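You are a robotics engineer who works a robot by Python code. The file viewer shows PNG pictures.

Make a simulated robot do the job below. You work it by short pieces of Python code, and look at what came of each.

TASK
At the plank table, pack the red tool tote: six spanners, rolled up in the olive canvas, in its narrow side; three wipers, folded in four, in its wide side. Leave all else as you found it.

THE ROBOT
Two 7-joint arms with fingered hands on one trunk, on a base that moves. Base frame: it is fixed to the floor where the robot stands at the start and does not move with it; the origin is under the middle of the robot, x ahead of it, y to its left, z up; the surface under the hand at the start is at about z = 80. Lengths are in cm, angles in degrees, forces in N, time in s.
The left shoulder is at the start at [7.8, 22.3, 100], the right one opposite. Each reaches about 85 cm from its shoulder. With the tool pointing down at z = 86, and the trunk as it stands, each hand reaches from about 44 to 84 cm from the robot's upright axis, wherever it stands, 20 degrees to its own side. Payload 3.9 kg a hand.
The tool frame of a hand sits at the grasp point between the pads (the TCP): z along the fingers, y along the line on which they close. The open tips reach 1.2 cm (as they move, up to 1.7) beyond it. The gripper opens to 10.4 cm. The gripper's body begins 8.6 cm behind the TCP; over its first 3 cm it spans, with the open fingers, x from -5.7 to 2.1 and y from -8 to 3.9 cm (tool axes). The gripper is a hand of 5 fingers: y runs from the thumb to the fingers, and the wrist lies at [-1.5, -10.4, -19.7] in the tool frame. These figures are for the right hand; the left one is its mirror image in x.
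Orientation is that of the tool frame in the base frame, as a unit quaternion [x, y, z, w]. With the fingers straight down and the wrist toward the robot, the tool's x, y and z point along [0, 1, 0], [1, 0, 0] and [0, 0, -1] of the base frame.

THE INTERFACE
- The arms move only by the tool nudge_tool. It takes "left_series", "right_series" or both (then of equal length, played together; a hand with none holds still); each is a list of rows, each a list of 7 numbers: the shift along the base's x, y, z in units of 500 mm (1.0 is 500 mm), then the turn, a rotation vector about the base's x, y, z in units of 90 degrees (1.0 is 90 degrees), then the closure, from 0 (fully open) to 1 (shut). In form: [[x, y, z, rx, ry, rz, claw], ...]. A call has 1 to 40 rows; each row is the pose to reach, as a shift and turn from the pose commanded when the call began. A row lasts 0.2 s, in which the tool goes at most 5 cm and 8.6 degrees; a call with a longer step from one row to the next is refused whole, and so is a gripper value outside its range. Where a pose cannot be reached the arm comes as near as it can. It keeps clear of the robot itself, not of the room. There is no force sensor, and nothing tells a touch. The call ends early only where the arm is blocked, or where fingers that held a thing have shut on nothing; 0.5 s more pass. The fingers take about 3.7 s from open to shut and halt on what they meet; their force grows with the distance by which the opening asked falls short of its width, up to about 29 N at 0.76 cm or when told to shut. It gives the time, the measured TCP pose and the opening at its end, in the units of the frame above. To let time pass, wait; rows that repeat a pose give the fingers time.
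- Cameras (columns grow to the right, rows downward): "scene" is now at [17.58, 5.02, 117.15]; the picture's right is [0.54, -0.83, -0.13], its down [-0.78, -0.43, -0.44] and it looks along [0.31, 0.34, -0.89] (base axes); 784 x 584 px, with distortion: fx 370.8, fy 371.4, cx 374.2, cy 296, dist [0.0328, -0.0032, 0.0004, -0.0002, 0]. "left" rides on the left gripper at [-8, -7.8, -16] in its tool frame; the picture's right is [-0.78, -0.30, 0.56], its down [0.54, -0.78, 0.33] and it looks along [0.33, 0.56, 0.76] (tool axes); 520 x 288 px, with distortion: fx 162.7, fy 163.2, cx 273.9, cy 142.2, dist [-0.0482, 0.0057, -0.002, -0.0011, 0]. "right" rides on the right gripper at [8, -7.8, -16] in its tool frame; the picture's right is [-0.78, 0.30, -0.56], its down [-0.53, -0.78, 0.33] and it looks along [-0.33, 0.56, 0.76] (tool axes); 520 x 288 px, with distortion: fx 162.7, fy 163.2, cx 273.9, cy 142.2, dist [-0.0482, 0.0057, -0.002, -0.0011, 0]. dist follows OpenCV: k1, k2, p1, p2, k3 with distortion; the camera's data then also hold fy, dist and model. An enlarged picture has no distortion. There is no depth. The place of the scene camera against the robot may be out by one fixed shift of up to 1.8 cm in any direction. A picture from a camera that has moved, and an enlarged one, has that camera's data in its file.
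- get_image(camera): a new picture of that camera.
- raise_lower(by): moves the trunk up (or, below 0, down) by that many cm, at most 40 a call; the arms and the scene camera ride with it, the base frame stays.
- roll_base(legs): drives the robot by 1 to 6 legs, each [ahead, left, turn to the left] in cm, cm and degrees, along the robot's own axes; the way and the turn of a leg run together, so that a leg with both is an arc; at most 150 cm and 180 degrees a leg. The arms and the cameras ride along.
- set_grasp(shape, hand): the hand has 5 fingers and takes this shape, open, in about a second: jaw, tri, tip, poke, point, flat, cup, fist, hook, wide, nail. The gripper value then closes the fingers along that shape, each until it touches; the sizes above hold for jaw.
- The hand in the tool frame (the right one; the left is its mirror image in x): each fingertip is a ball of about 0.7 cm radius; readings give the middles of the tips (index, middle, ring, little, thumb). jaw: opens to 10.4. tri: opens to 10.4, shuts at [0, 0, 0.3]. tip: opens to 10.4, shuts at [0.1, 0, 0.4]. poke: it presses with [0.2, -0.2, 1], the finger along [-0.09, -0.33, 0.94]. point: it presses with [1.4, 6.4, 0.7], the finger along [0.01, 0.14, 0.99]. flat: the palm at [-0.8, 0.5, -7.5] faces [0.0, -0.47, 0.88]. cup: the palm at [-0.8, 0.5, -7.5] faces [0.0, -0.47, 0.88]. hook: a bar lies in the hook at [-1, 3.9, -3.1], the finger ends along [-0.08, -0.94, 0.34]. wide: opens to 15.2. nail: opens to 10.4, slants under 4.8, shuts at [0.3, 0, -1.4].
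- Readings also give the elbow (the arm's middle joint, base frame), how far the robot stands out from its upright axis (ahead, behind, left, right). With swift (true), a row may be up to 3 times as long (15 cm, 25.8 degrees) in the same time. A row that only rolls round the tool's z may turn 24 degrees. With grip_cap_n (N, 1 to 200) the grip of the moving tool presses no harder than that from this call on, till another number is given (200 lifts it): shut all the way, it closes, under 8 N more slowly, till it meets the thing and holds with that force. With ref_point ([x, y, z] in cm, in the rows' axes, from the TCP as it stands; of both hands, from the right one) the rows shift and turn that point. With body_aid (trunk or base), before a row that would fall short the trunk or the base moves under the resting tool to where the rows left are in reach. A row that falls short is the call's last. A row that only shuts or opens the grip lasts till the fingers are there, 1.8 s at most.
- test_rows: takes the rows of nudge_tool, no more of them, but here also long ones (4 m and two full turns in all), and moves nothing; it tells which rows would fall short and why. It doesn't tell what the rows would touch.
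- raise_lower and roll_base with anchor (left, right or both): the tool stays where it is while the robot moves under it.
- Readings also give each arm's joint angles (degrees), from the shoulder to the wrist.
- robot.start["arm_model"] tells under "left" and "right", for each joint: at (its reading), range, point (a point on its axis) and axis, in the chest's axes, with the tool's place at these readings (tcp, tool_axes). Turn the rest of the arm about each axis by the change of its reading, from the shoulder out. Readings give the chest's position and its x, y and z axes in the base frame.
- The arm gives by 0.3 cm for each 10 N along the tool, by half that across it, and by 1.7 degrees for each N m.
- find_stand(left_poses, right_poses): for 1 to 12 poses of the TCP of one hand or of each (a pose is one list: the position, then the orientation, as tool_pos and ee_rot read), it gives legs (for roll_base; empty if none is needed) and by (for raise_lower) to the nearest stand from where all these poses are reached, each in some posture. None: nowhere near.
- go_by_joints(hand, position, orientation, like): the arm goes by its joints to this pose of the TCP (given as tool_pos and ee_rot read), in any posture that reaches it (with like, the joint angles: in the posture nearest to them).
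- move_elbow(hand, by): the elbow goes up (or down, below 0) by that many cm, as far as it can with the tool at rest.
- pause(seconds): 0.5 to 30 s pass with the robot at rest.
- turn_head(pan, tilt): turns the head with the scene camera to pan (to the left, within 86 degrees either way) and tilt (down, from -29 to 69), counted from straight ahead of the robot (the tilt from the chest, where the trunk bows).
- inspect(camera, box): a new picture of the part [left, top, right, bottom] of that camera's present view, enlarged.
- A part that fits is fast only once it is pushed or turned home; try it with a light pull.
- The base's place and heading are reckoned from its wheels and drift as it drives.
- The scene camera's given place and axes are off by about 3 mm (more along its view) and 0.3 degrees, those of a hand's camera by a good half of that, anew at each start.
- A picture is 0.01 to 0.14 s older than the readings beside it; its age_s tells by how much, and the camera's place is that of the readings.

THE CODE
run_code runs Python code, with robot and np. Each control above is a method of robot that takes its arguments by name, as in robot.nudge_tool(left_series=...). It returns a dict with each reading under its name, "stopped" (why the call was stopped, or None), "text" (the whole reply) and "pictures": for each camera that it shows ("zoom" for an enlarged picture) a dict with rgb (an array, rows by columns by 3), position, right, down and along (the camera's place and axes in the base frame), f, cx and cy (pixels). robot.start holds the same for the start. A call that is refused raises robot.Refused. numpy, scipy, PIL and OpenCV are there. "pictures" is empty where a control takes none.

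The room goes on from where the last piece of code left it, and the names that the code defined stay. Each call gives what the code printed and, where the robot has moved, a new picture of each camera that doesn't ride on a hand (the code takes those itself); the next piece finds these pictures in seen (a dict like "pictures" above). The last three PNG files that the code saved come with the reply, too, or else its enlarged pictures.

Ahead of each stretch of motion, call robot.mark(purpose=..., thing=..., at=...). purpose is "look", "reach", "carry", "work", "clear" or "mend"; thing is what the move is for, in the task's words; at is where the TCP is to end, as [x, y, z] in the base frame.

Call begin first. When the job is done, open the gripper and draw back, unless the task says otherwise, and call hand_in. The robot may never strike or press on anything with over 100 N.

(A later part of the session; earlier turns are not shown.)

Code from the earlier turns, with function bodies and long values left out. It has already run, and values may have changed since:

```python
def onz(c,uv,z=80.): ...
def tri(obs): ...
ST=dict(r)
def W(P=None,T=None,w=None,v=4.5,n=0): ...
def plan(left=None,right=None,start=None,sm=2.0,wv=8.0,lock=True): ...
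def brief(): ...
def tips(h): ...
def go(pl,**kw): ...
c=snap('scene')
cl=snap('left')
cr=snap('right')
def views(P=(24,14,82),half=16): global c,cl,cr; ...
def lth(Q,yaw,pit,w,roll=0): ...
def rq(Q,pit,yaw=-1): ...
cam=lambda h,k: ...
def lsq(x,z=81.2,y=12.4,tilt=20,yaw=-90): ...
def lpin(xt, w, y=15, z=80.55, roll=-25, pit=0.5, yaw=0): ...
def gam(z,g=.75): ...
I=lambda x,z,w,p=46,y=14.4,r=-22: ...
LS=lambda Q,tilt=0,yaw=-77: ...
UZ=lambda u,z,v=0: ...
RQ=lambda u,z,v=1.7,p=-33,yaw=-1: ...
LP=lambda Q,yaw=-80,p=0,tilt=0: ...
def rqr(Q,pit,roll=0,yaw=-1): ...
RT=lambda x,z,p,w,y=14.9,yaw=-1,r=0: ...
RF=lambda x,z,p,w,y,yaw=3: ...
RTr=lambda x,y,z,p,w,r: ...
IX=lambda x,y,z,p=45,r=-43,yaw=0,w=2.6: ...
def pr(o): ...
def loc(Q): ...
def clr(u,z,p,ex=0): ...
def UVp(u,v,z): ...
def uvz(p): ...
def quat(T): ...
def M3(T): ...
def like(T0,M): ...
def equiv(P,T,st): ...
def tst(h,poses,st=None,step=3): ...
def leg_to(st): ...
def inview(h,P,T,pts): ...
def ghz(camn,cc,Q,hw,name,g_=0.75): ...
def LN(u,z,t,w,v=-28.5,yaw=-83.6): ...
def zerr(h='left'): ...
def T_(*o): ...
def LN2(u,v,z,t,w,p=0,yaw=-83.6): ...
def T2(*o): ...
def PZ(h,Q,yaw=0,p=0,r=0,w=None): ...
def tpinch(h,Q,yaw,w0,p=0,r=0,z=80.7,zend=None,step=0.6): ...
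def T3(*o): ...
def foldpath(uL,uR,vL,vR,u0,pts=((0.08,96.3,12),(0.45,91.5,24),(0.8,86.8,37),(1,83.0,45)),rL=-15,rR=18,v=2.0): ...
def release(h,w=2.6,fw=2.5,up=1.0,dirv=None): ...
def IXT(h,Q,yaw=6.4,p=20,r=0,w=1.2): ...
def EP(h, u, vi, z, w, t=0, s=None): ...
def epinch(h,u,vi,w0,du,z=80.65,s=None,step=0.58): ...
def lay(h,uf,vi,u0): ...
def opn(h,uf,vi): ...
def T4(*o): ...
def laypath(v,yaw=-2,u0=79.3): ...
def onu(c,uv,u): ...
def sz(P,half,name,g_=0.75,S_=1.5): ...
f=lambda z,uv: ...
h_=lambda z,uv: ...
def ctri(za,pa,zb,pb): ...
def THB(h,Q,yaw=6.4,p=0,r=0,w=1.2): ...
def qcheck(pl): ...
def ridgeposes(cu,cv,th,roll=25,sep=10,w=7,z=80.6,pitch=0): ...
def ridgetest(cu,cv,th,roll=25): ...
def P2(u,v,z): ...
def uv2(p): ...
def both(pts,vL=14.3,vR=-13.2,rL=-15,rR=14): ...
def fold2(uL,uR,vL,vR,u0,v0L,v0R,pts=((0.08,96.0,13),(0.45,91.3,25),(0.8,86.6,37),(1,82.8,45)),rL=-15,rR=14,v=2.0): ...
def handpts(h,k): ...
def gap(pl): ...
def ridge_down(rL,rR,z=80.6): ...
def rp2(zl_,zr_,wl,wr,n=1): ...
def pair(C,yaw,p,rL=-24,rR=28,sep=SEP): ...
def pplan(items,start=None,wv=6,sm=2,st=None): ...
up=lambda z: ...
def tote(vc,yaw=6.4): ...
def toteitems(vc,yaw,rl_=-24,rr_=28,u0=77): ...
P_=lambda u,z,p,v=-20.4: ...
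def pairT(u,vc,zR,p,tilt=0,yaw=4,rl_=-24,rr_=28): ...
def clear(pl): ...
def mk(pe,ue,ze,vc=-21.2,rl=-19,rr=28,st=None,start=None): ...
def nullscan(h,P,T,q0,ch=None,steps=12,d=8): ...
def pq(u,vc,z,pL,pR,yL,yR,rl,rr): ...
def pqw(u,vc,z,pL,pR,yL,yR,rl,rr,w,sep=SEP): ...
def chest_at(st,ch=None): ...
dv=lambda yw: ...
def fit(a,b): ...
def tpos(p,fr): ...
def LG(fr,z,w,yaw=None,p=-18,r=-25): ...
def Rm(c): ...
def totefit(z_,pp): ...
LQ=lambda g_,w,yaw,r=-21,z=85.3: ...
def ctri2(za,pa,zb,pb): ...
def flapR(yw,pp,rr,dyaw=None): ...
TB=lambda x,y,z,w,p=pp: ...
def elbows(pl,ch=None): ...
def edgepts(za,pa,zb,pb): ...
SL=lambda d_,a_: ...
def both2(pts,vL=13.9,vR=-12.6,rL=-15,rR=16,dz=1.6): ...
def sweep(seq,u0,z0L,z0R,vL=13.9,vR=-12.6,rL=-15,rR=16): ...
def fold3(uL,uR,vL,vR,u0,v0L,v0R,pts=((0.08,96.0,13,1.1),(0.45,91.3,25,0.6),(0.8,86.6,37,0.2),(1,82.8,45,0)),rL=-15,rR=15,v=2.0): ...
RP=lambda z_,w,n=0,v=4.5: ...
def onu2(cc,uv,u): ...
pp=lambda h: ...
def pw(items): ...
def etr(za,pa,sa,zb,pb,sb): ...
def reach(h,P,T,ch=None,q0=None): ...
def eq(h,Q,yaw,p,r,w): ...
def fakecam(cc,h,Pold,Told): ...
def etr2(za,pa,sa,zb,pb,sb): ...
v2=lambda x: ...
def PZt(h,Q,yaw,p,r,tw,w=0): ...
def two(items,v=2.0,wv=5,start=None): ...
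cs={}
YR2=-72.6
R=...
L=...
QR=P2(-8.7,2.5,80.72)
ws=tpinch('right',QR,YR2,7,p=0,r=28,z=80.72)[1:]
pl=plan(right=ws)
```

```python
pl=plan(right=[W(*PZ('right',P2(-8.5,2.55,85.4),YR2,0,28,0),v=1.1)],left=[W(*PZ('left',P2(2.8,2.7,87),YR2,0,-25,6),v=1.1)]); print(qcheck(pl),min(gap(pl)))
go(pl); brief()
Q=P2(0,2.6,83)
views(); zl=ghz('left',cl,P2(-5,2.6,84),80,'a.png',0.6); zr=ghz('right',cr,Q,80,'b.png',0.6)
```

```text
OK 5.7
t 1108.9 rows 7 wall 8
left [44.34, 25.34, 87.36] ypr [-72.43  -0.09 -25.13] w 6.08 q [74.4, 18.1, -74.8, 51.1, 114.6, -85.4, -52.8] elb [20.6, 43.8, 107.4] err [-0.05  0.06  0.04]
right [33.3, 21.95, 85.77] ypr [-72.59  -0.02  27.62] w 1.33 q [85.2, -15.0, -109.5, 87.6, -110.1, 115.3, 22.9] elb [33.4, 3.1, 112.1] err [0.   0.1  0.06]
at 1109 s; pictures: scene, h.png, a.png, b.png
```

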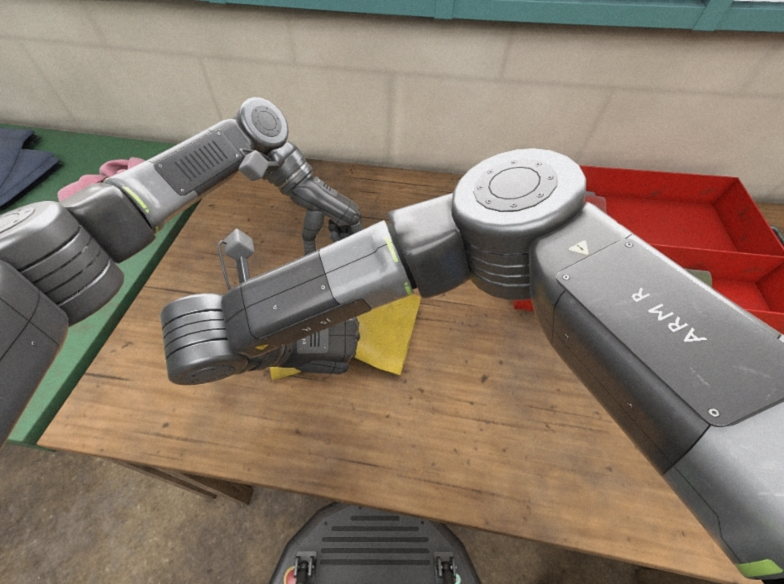

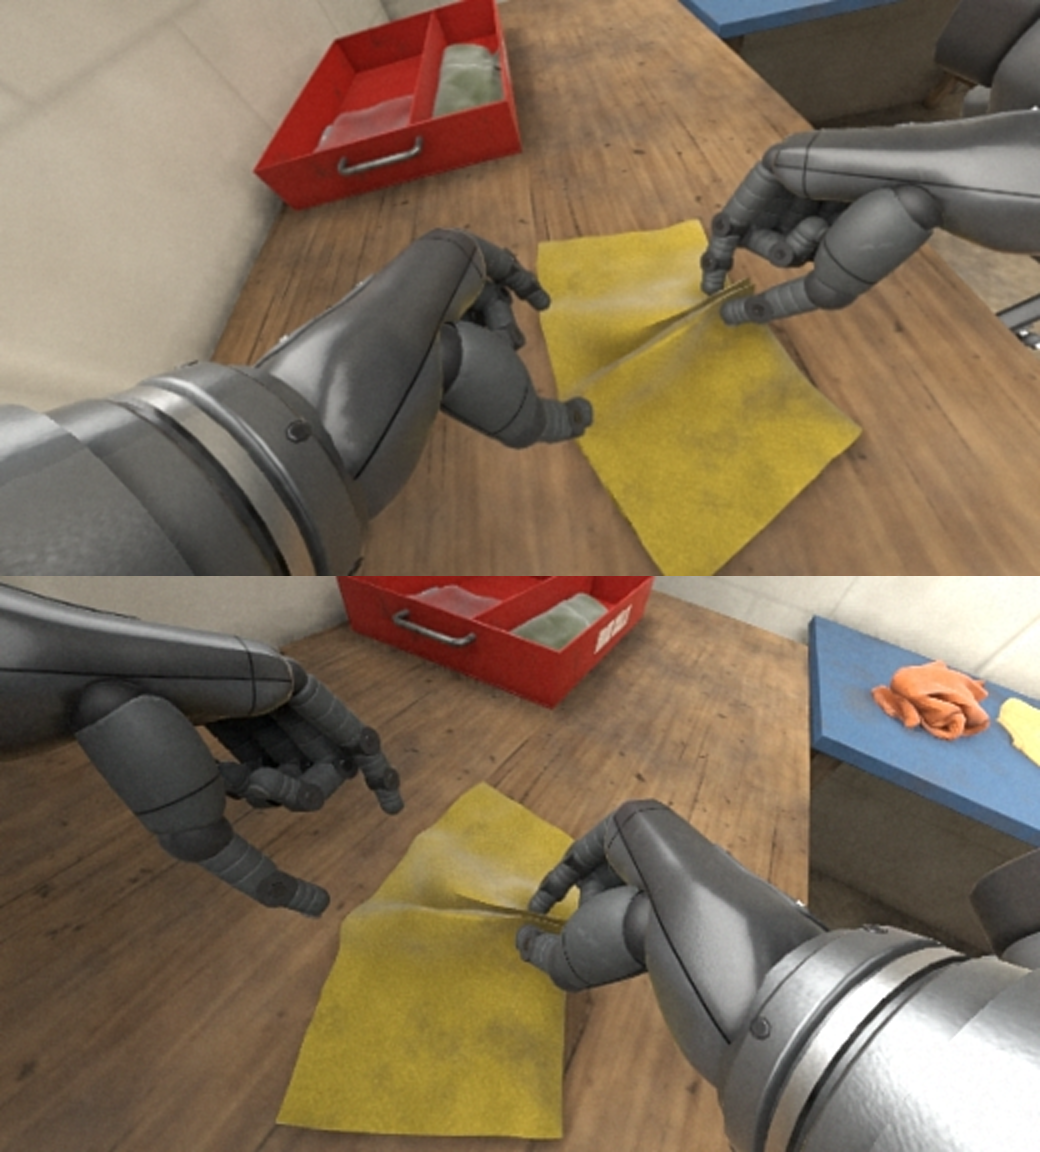

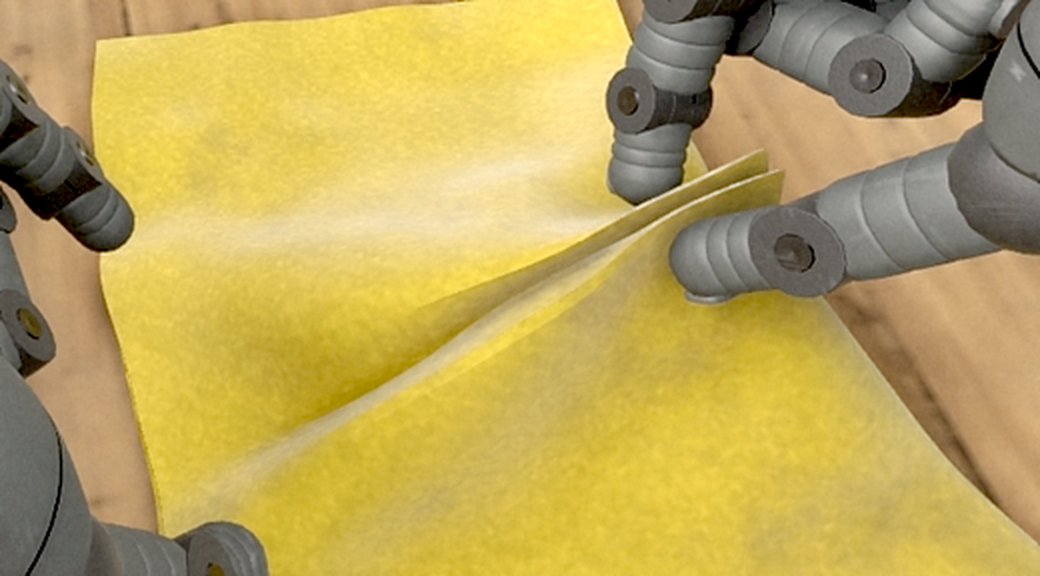

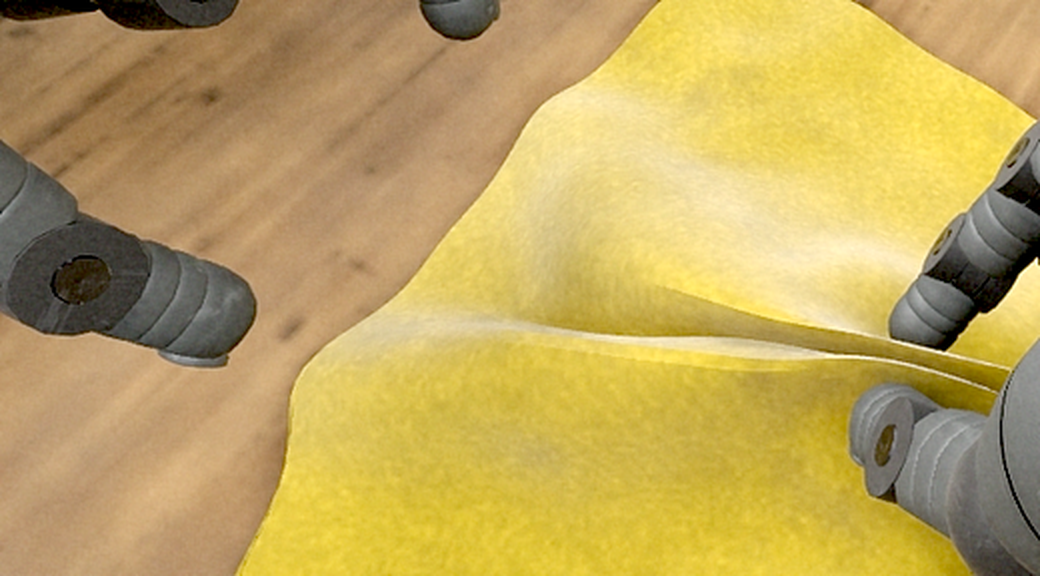

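```python
ws=[W(*PZ('right',P2(-8.7,2.5,81.6),YR2,0,28,0),v=1.3),W(*PZ('right',P2(-8.7,2.5,80.75),YR2,0,28,0),v=0.6),W(*PZ('right',P2(-8.7,2.5,80.72),YR2,0,28,1.3),n=1),W(*PZ('right',P2(-8.7,2.5,80.72),YR2,0,28,7.6)),W(*PZ('right',P2(-8.7,2.5,82.3),YR2,0,28,7.2),v=0.8),W(*PZ('right',P2(-8.7,2.5,82.3),YR2,0,28,3.8))]
pl=plan(right=ws,sm=1.2); print(len(pl['right']),qcheck(pl))
robot.mark(purpose='mend',thing='yellow wiper',at=list(map(float,QR)))
go(pl); brief()
views(); zl=ghz('left',cl,P2(-6,2.6,81),100,'a.png',0.6)
```

```text
28 OK
t 1116.8 rows 28 wall 29
left [44.33, 25.32, 87.37] ypr [-72.4   -0.22 -25.04] w 6.08 q [74.2, 18.0, -74.8, 50.8, 114.5, -85.4, -53.0] elb [20.6, 43.7, 107.4] err [-0.06  0.04  0.05]
right [33.08, 21.82, 82.59] ypr [-72.59  -0.02  27.62] w 3.76 q [79.1, -14.9, -110.3, 85.0, -116.2, 115.3, 21.9] elb [32.8, 2.8, 109.0] err [-0.04  0.07 -0.02]
at 1117 s; pictures: scene, h.png, a.png
```

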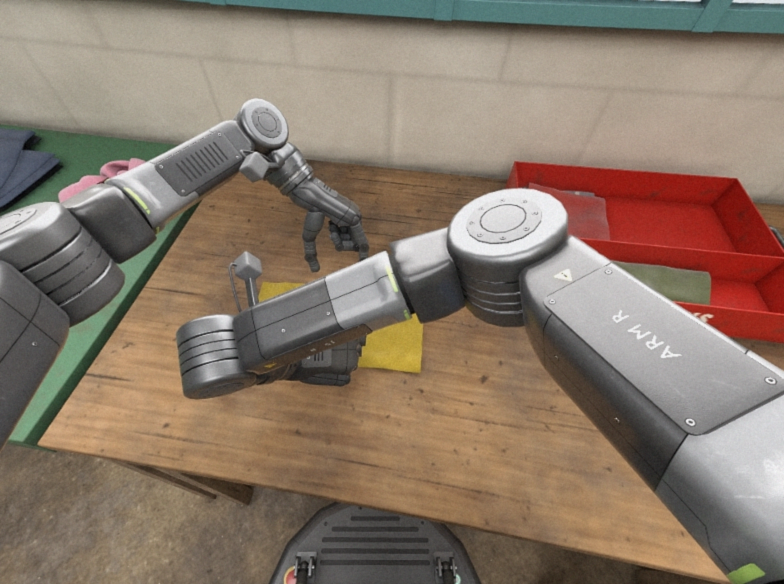

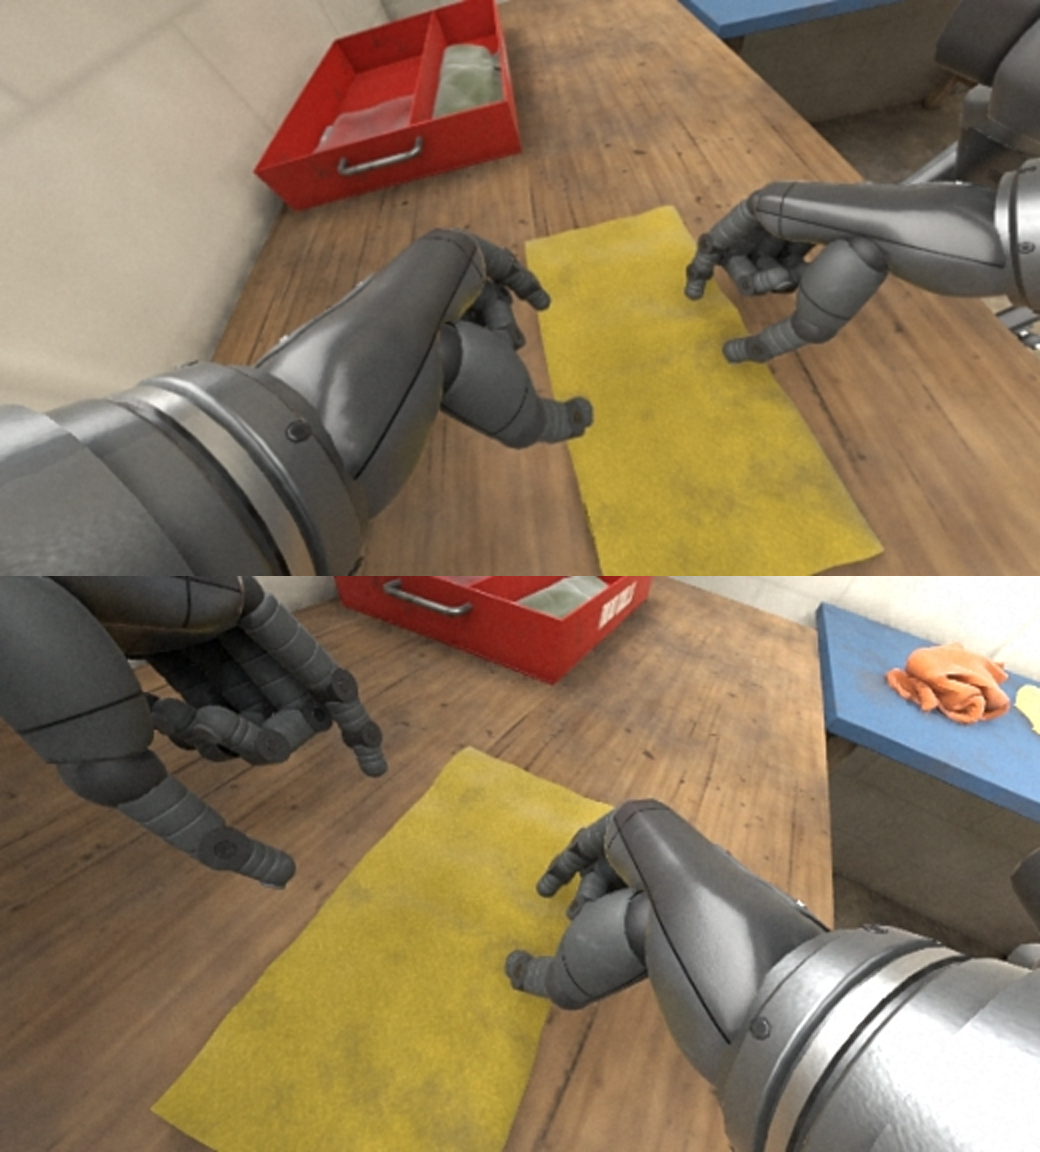

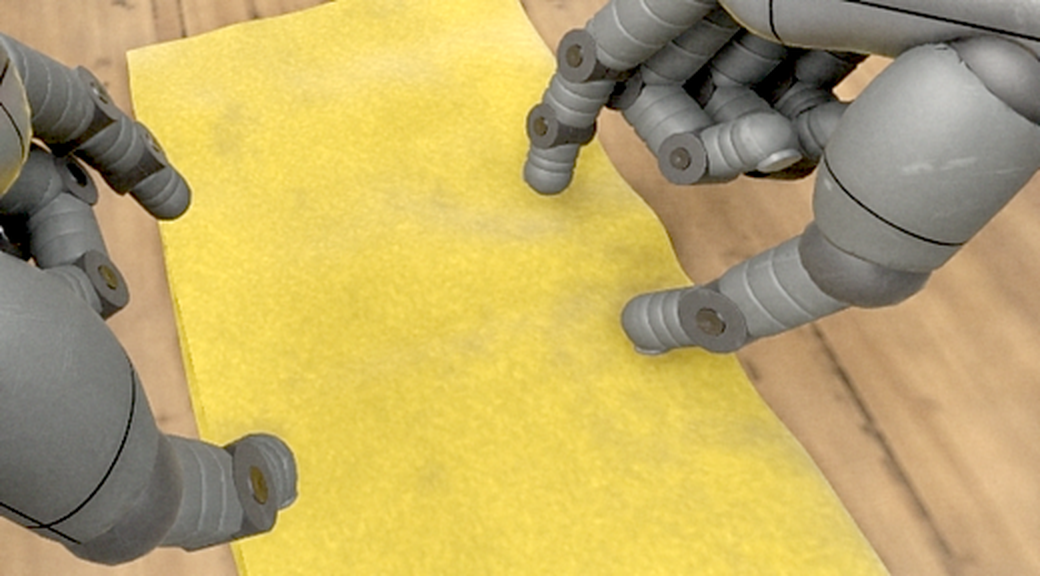

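```python
for nm,o in dict(FR=[h_(cl,(525,241)),h_(cr,(470,171))],FL=[(c,(262,283)),h_(cr,(151,533))],NR=[(c,(421.5,372)),h_(cl,(671,205))]).items():
    P,e=tri(o); cs[nm]=P; print(nm,uv2(P),np.round(e,2))
cs['NL']=onz(cl,(885/2,551/2),80.4); print('NL',uv2(cs['NL']))
mn=(cs['NL']+cs['NR'])/2; mf=(cs['FL']+cs['FR'])/2; print(uv2(mn),uv2(mf),np.degrees(np.arctan2(*(mf-mn)[[1,0]])))
print('hump',uv2(onz(zl,(660/2,225/2),80.9)),[uv2(t) for t in tips('right')[[0,4]]])
```

```text
FR [  2.66 -11.73  80.74] [0.05 0.05]
FL [ 7.37 18.85 76.75] [0.28 0.28]
NR [-12.6  -10.47  80.01] [0.06 0.06]
NL [-10.76  18.13  80.4 ]
[-11.68   3.83  80.2 ] [ 5.02  3.56 78.74] 15.47362885180533
hump [-11.26   2.52  80.9 ] [array([-8.71, -0.02, 82.22]), array([-8.81,  5.33, 82.25])]
at 1117 s; pictures: none, as the robot has not moved
```

```python
cs['FL']=onz(cr,(151/2,533/2),80.5); print(uv2(cs['FL']), uv2(onz(cl,(671/2,205/2),80.4)),uv2(onz(c,(421.5,372),80.4)))
mn=(cs['NL']+cs['NR'])/2; mf=(cs['FL']+cs['FR'])/2; print(uv2(mn),uv2(mf),np.degrees(np.arctan2(*(mf-mn)[[1,0]])))
z=sz(P2(-5,-8,80),11,'s.png',0.7); zl=ghz('left',cl,P2(-5,-9,80),70,'a.png',0.6)
```

```text
[ 4.91 17.36 80.5 ] [-12.35 -10.2   80.4 ] [-12.81 -10.38  80.4 ]
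[-11.68   3.83  80.2 ] [ 3.79  2.81 80.62] 12.639107747984951
at 1117 s; pictures: s.png, a.png
```

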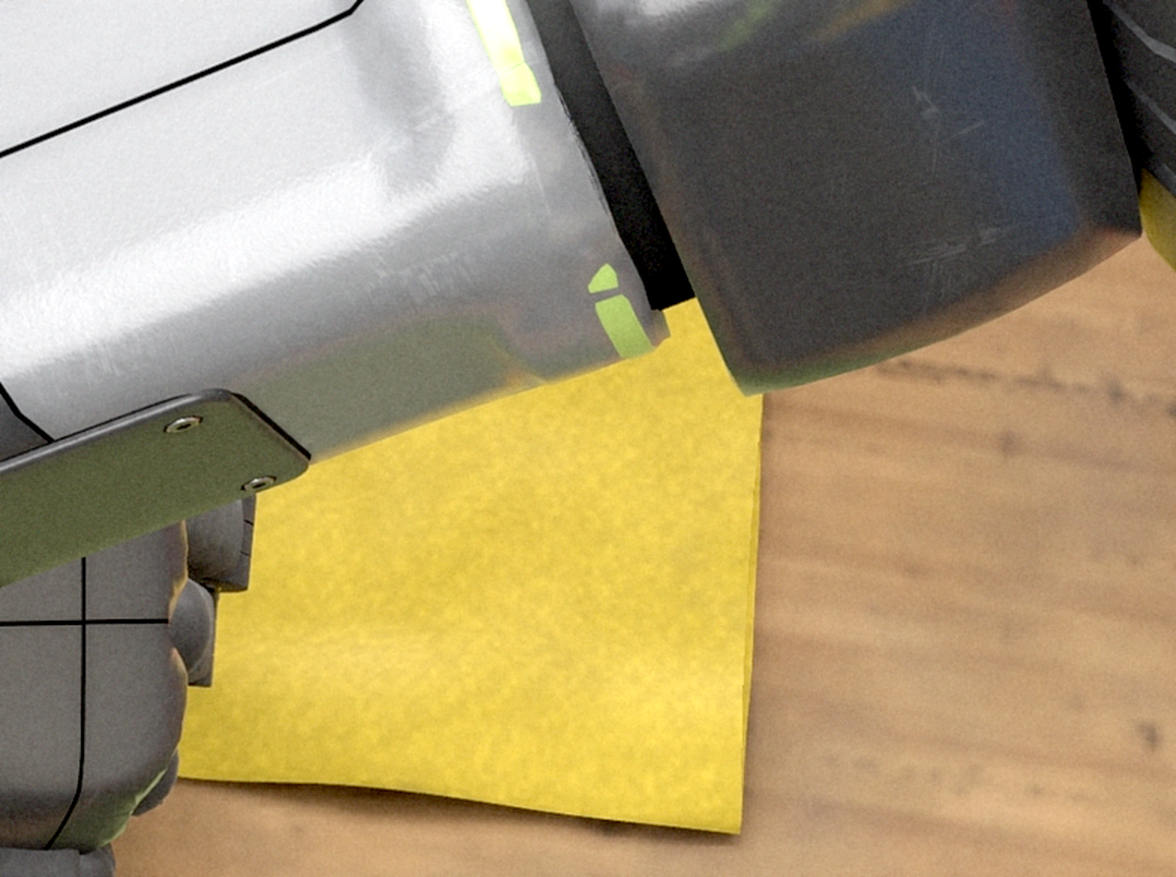

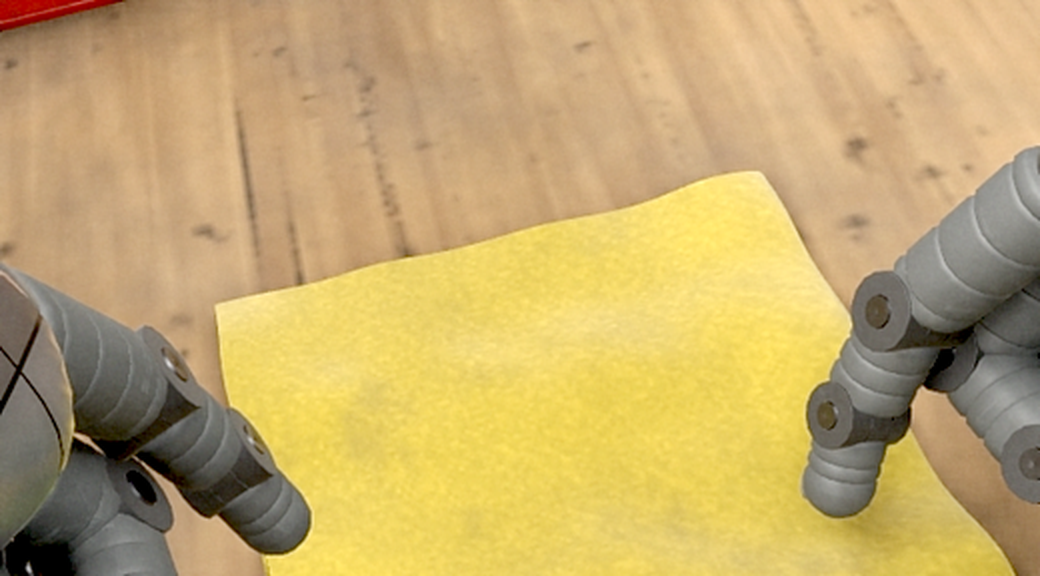

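```python
YR2=-75.5
QR=P2(-8.9,3.4,80.72)
ws=tpinch('right',QR,YR2,4.0,p=0,r=28,z=80.72)
pl=plan(right=ws,sm=1.5); print(len(pl['right']),qcheck(pl))
robot.mark(purpose='work',thing='yellow wiper',at=list(map(float,QR)))
go(pl,grip_cap_n=15); brief(); print([uv2(t) for t in tips('right')[[0,4]]])
views(); zl=ghz('left',cl,QR,70,'a.png',0.6)
```

```text
13 OK
t 1119.9 rows 13 wall 13
left [44.31, 25.32, 87.37] ypr [-72.4   -0.22 -25.04] w 6.08 q [74.2, 17.9, -74.8, 50.7, 114.6, -85.4, -53.1] elb [20.6, 43.7, 107.4] err [-0.08  0.04  0.05]
right [32.59, 22.66, 81.2] ypr [-75.5   -0.3   27.98] w 1.45 q [76.8, -17.7, -111.2, 79.3, -116.2, 115.0, 22.7] elb [31.6, 4.0, 107.9] err [-0.08  0.1   0.17]
[array([-8.85,  2.52, 81.15]), array([-8.99,  4.4 , 81.14])]
at 1120 s; pictures: scene, h.png, a.png
```

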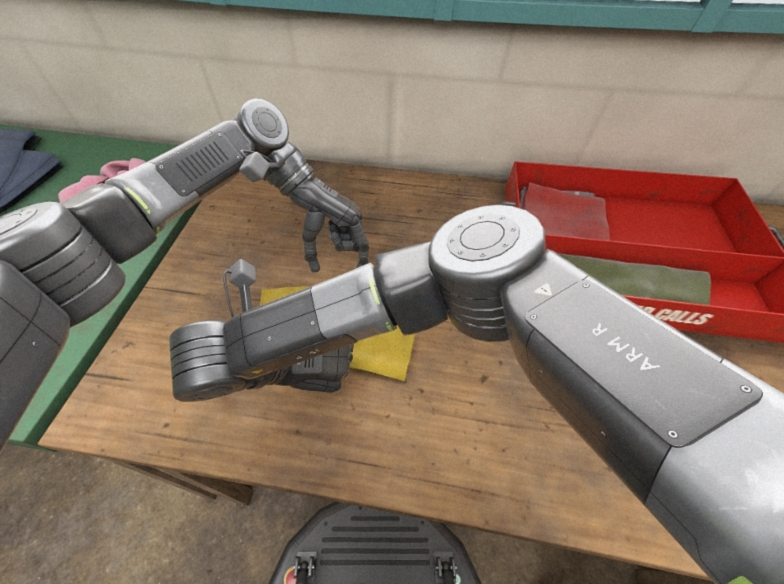

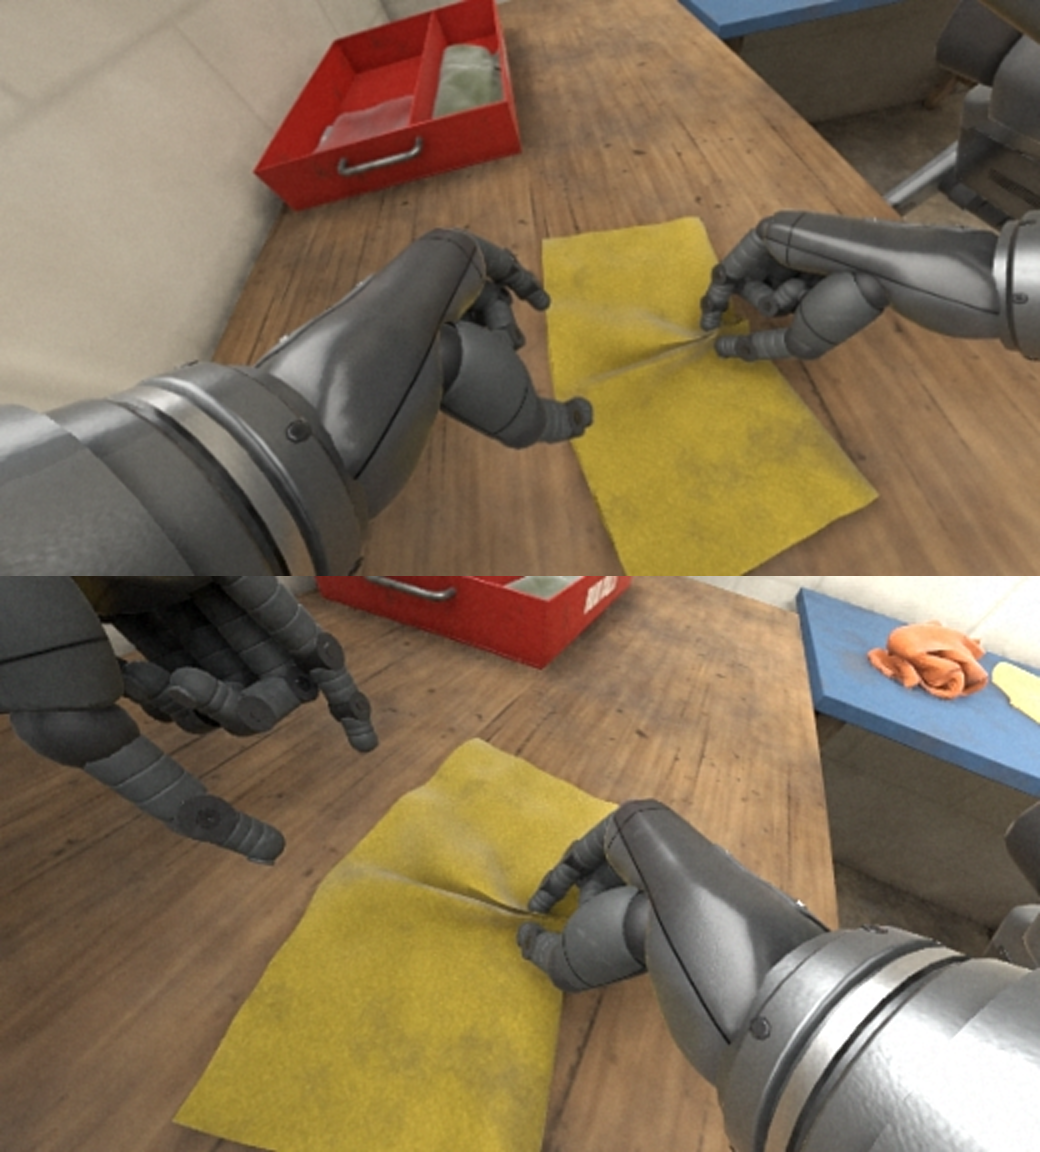

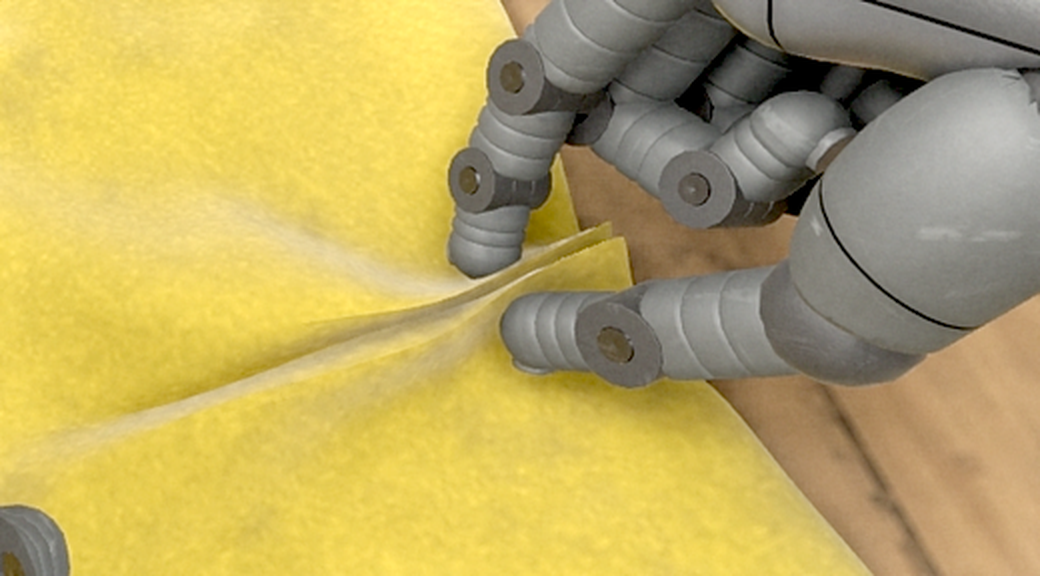

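```python
ws=[W(*PZ('right',P2(-8.9,3.4,80.72),YR2,0,28,1.3),n=1),W(*PZ('right',P2(-8.9,3.4,80.72),YR2,0,28,5.2)),W(*PZ('right',P2(-8.9,3.4,82.0),YR2,0,28,4.8),v=0.8),W(*PZ('right',P2(-8.9,3.4,82.2),YR2,0,28,2.1))]
pl=plan(right=ws,sm=1.2); print(len(pl['right']),qcheck(pl))
robot.mark(purpose='mend',thing='yellow wiper',at=list(map(float,QR)))
go(pl); brief(); print([uv2(t) for t in tips('right')[[0,4]]])
views(); zl=ghz('left',cl,QR,70,'a.png',0.9); zr=ghz('right',cr,P2(-6,3.4,80.5),70,'b.png',0.9)
```

```text
17 OK
t 1127.3 rows 17 wall 29
left [44.33, 25.32, 87.37] ypr [-72.4   -0.22 -25.04] w 6.08 q [74.3, 18.0, -74.8, 51.0, 114.6, -85.4, -52.8] elb [20.6, 43.8, 107.4] err [-0.06  0.04  0.05]
right [32.69, 22.7, 82.53] ypr [-75.52  -0.29  27.95] w 2.21 q [79.2, -17.6, -110.6, 80.8, -113.8, 115.4, 23.3] elb [32.0, 4.1, 109.0] err [0.02 0.14 0.02]
[array([-8.84,  1.82, 82.26]), array([-8.9 ,  5.26, 82.26])]
at 1127 s; pictures: scene, h.png, a.png, b.png
```

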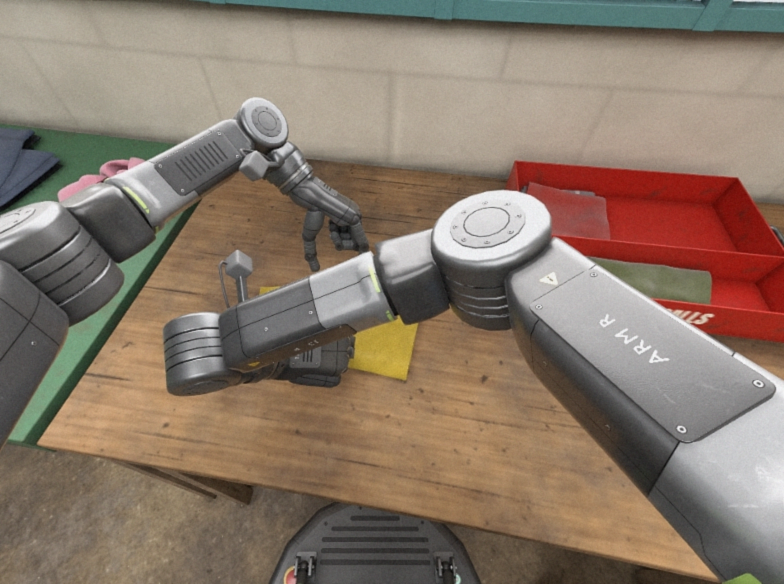

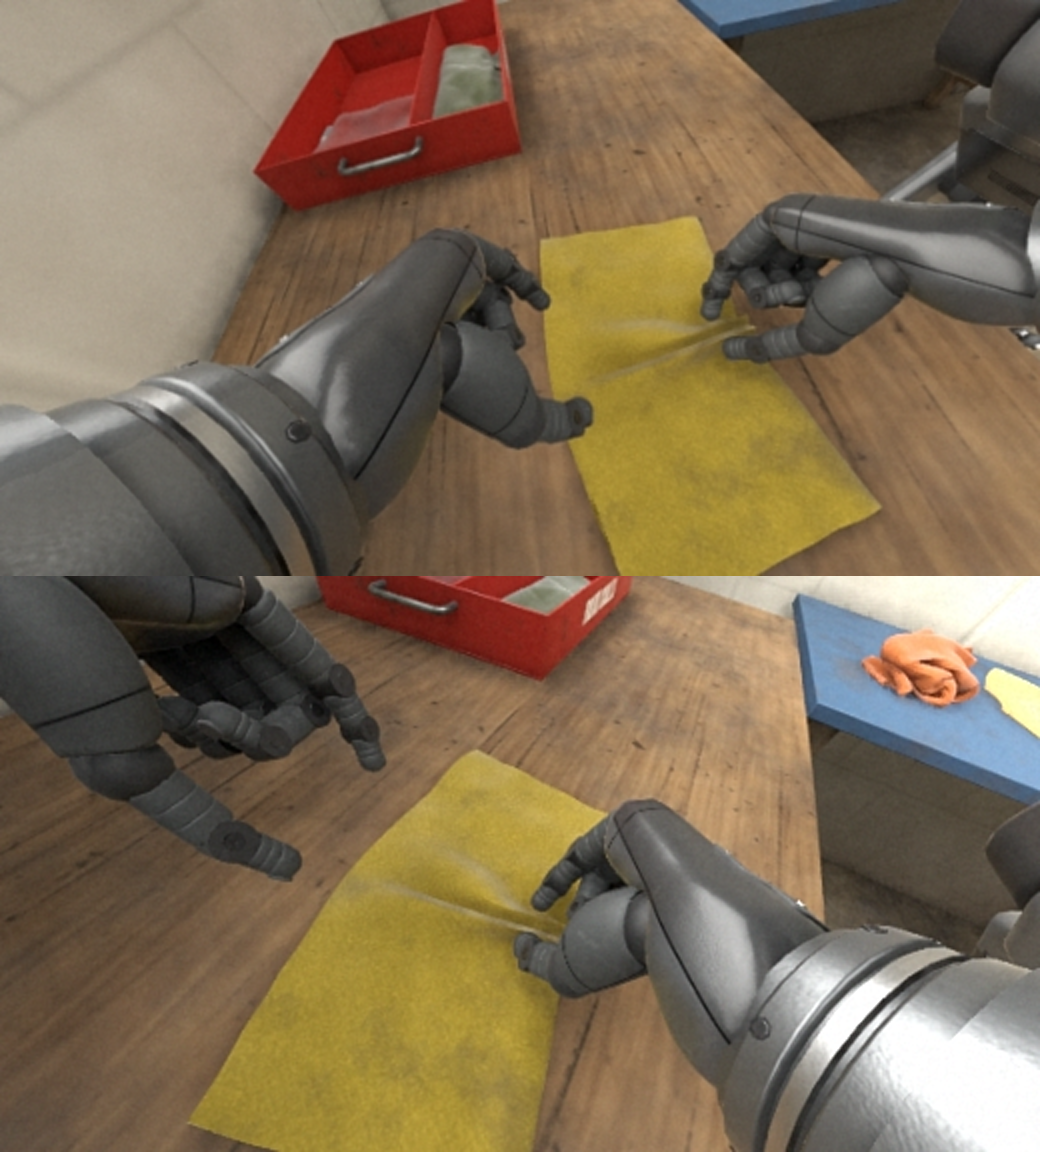

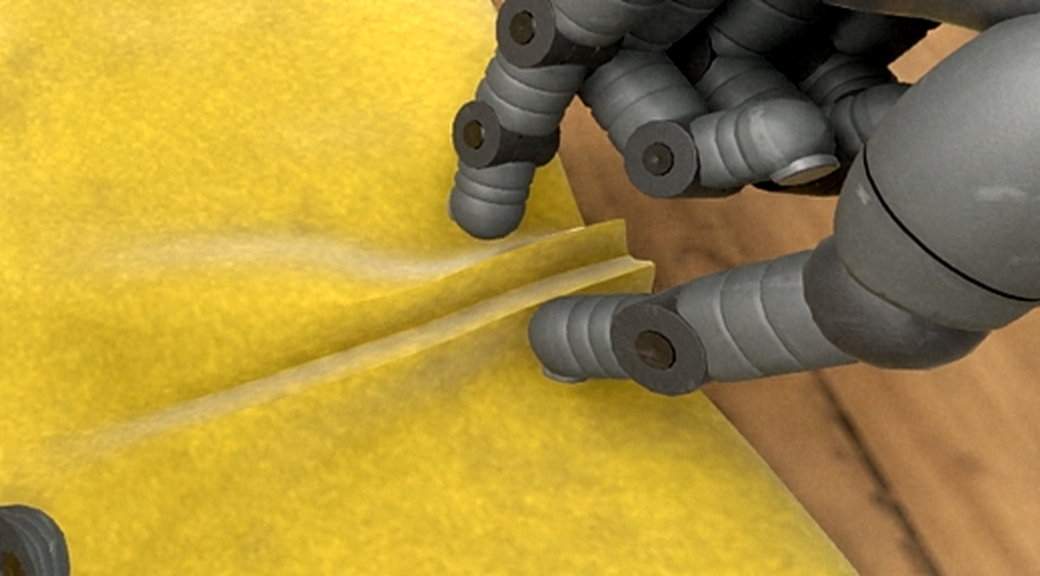

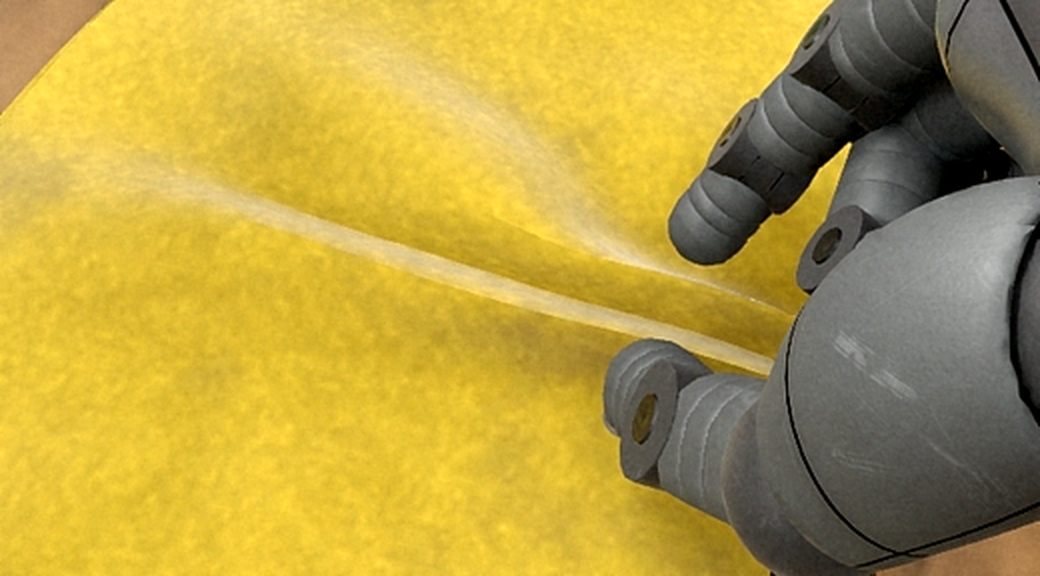

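```python
ws=[W(*PZ('right',P2(-8.9,3.4,81.6),YR2,0,28,3.0),v=0.8),W(*PZ('right',P2(-8.9,3.4,80.6),YR2,0,28,3.0),v=0.6),W(*PZ('right',P2(-8.9,3.4,80.6),YR2,0,28,8.4)),W(*PZ('right',P2(-8.9,3.4,80.6),YR2,0,28,8.4),n=1)]
pl=plan(right=ws,sm=1.2); print(len(pl['right']),qcheck(pl))
go(pl); brief(); print([uv2(t) for t in tips('right')[[0,4]]])
views(); zl=ghz('left',cl,QR,70,'a.png',0.9)
```

```text
16 OK
t 1131.4 rows 16 wall 15
left [44.3, 25.31, 87.38] ypr [-72.4   -0.22 -25.04] w 6.08 q [74.3, 17.9, -74.8, 50.7, 114.6, -85.4, -53.0] elb [20.6, 43.7, 107.4] err [-0.09  0.03  0.06]
right [32.65, 22.69, 81.26] ypr [-75.51  -0.32  28.2 ] w 7.44 q [76.3, -17.5, -110.6, 79.3, -117.1, 115.6, 22.5] elb [31.6, 3.9, 107.6] err [-0.02  0.13  0.35]
[array([-8.88, -0.16, 80.84]), array([-8.59,  7.39, 81.  ])]
at 1131 s; pictures: scene, h.png, a.png
```

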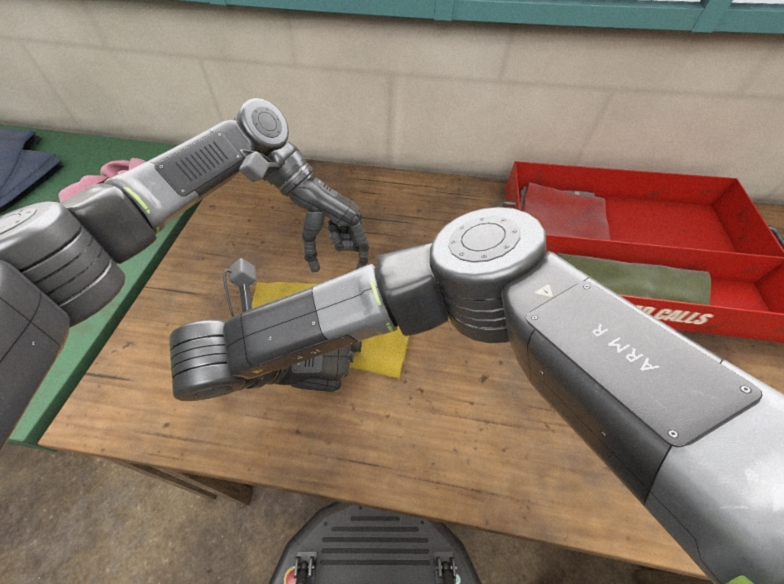

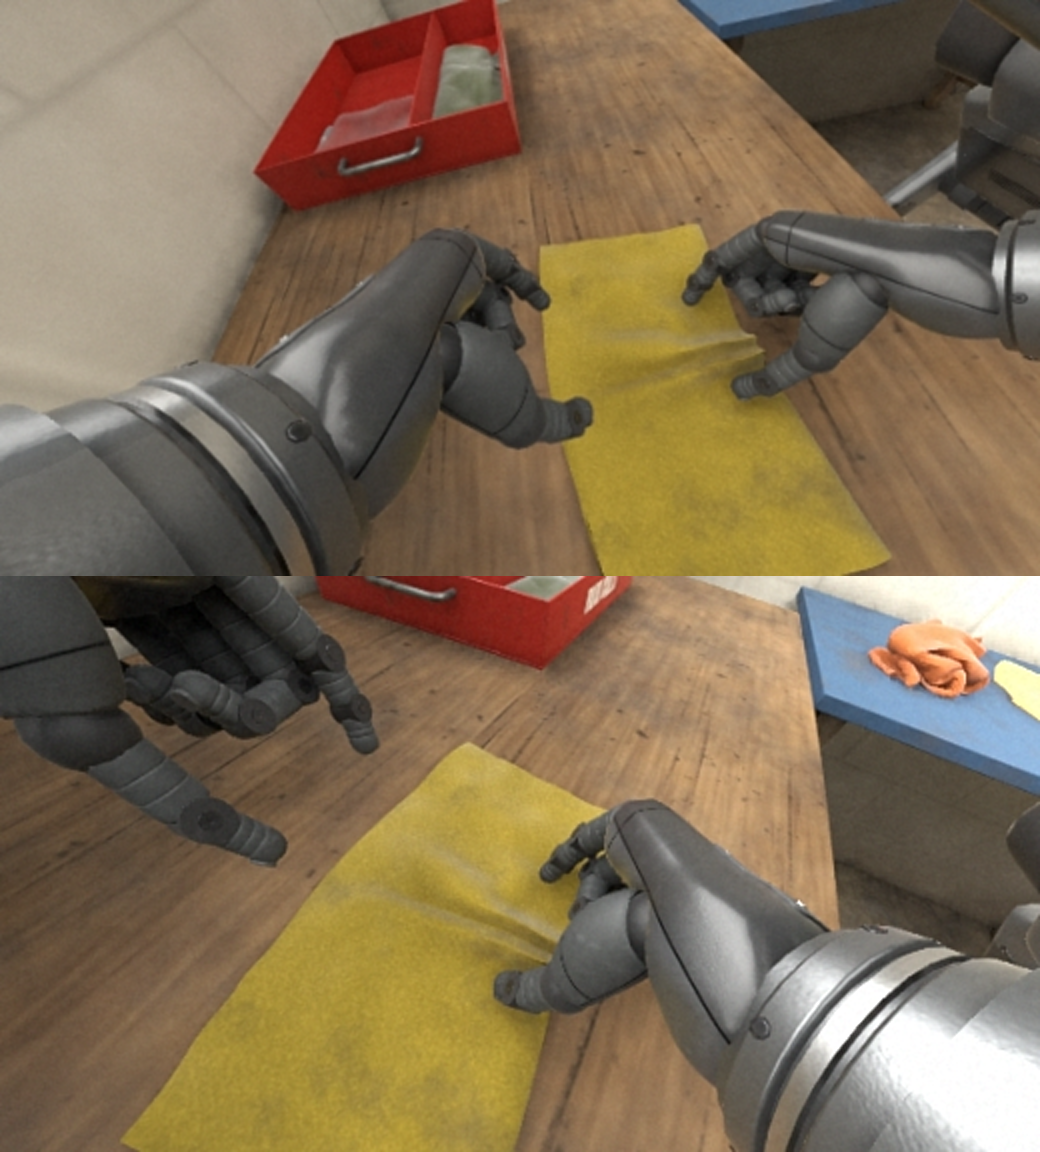

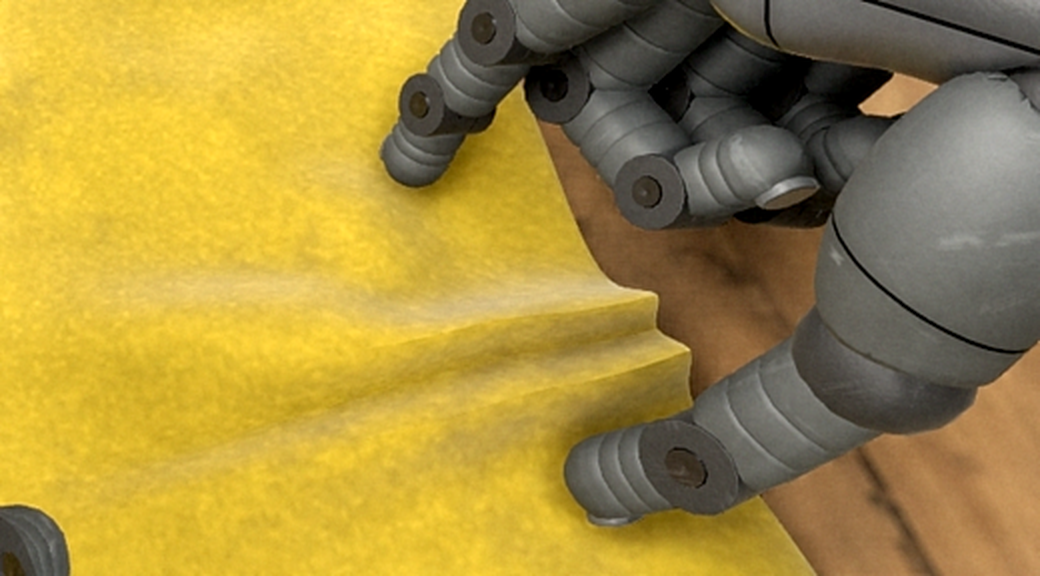

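```python
zr=ghz('right',cr,P2(-8,5,80.5),70,'b.png',0.9)
for nm,p in dict(foot1=(610,280),crest1=(656,293),valley=(655,327),crest2=(690,350),foot2=(692,400)).items():
    print(nm,[uv2(onz(zl,np.array(p)/2,zz)).tolist() for zz in (80.3,81,81.7)])
print('NR',uv2(onz(cl,(700/2,224/2),80.4)),uv2(onz(c,(400,377),80.4)),'NL',uv2(onz(cl,(891/2,556/2),80.4)),'FR',uv2(onz(cl,(540/2,246/2),80.6)),'FL',uv2(onz(cr,(121/2,565/2),80.5)))
print(ST['right_fingertips'][0],ST['right_fingertips'][4])
```

```text
foot1 [[-11.13, 3.97, 80.3], [-10.76, 4.16, 81.0], [-10.38, 4.34, 81.7]]
crest1 [[-11.8, 4.54, 80.3], [-11.4, 4.71, 81.0], [-11.01, 4.88, 81.7]]
valley [[-11.34, 5.19, 80.3], [-10.95, 5.34, 81.0], [-10.57, 5.49, 81.7]]
crest2 [[-11.66, 5.84, 80.3], [-11.27, 5.97, 81.0], [-10.88, 6.11, 81.7]]
foot2 [[-11.07, 6.74, 80.3], [-10.69, 6.85, 81.0], [-10.32, 6.96, 81.7]]
NR [-13.61  -6.86  80.4 ] [-13.72  -7.    80.4 ] NL [-10.95  18.42  80.4 ] FR [  1.38 -10.53  80.6 ] FL [ 4.77 18.38 80.5 ]
[0.05, 3.68, 0.53] [0.18, -3.87, 0.37]
at 1131 s; pictures: b.png
```

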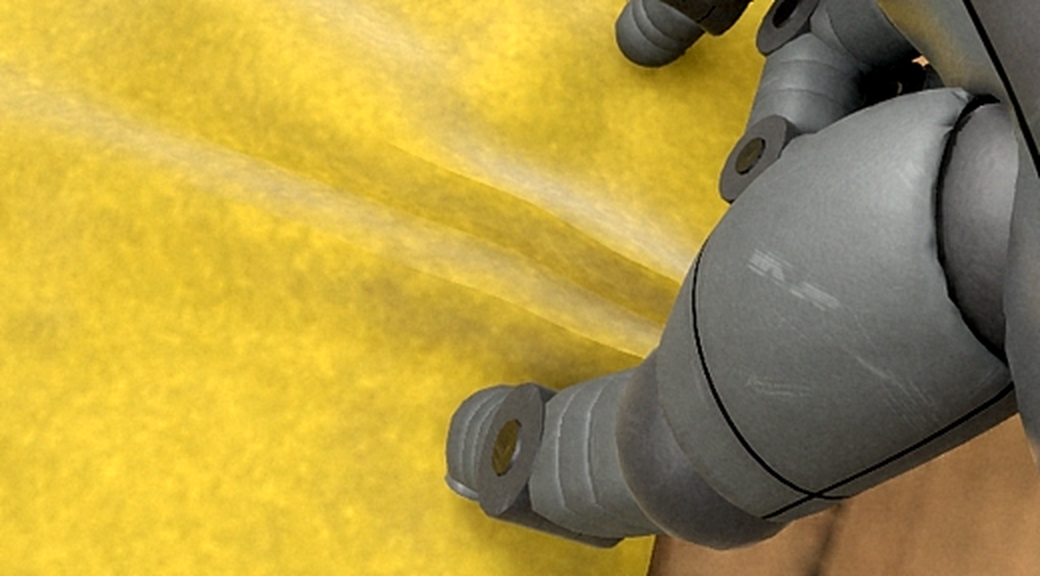

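```python
Qs=lambda z_:P2(-8.8,5.2,z_)
ws=[W(*PZ('right',P2(-8.9,4.0,82.0),YR2,1,28,7.5),v=0.9),W(*PZ('right',Qs(82.0),YR2,2.2,28,3.6),v=0.9),W(*PZ('right',Qs(80.65),YR2,2.2,28,3.6),v=0.6),W(*PZ('right',Qs(80.7),YR2,2.0,28,9.0)),W(*PZ('right',Qs(80.7),YR2,2.0,28,9.0),n=1)]
pl=plan(right=ws,sm=1.2); print(len(pl['right']),qcheck(pl))
go(pl); brief(); print([uv2(t) for t in tips('right')[[0,4]]])
views(); zl=ghz('left',cl,Qs(80.5),70,'a.png',0.9)
```

```text
23 OK
t 1137.8 rows 23 wall 18
left [44.32, 25.31, 87.38] ypr [-72.4   -0.22 -25.04] w 6.08 q [74.3, 17.9, -74.8, 50.8, 114.6, -85.4, -52.9] elb [20.7, 43.7, 107.4] err [-0.07  0.03  0.06]
right [32.22, 24.36, 81.2] ypr [-75.49   1.22  28.14] w 9.11 q [74.7, -19.1, -108.6, 76.5, -119.5, 115.8, 21.0] elb [30.8, 4.6, 106.9] err [-0.04  0.05  0.19]
[array([-8.97, -0.19, 80.8 ]), array([-8.72, 10.54, 80.99])]
at 1138 s; pictures: scene, h.png, a.png
```

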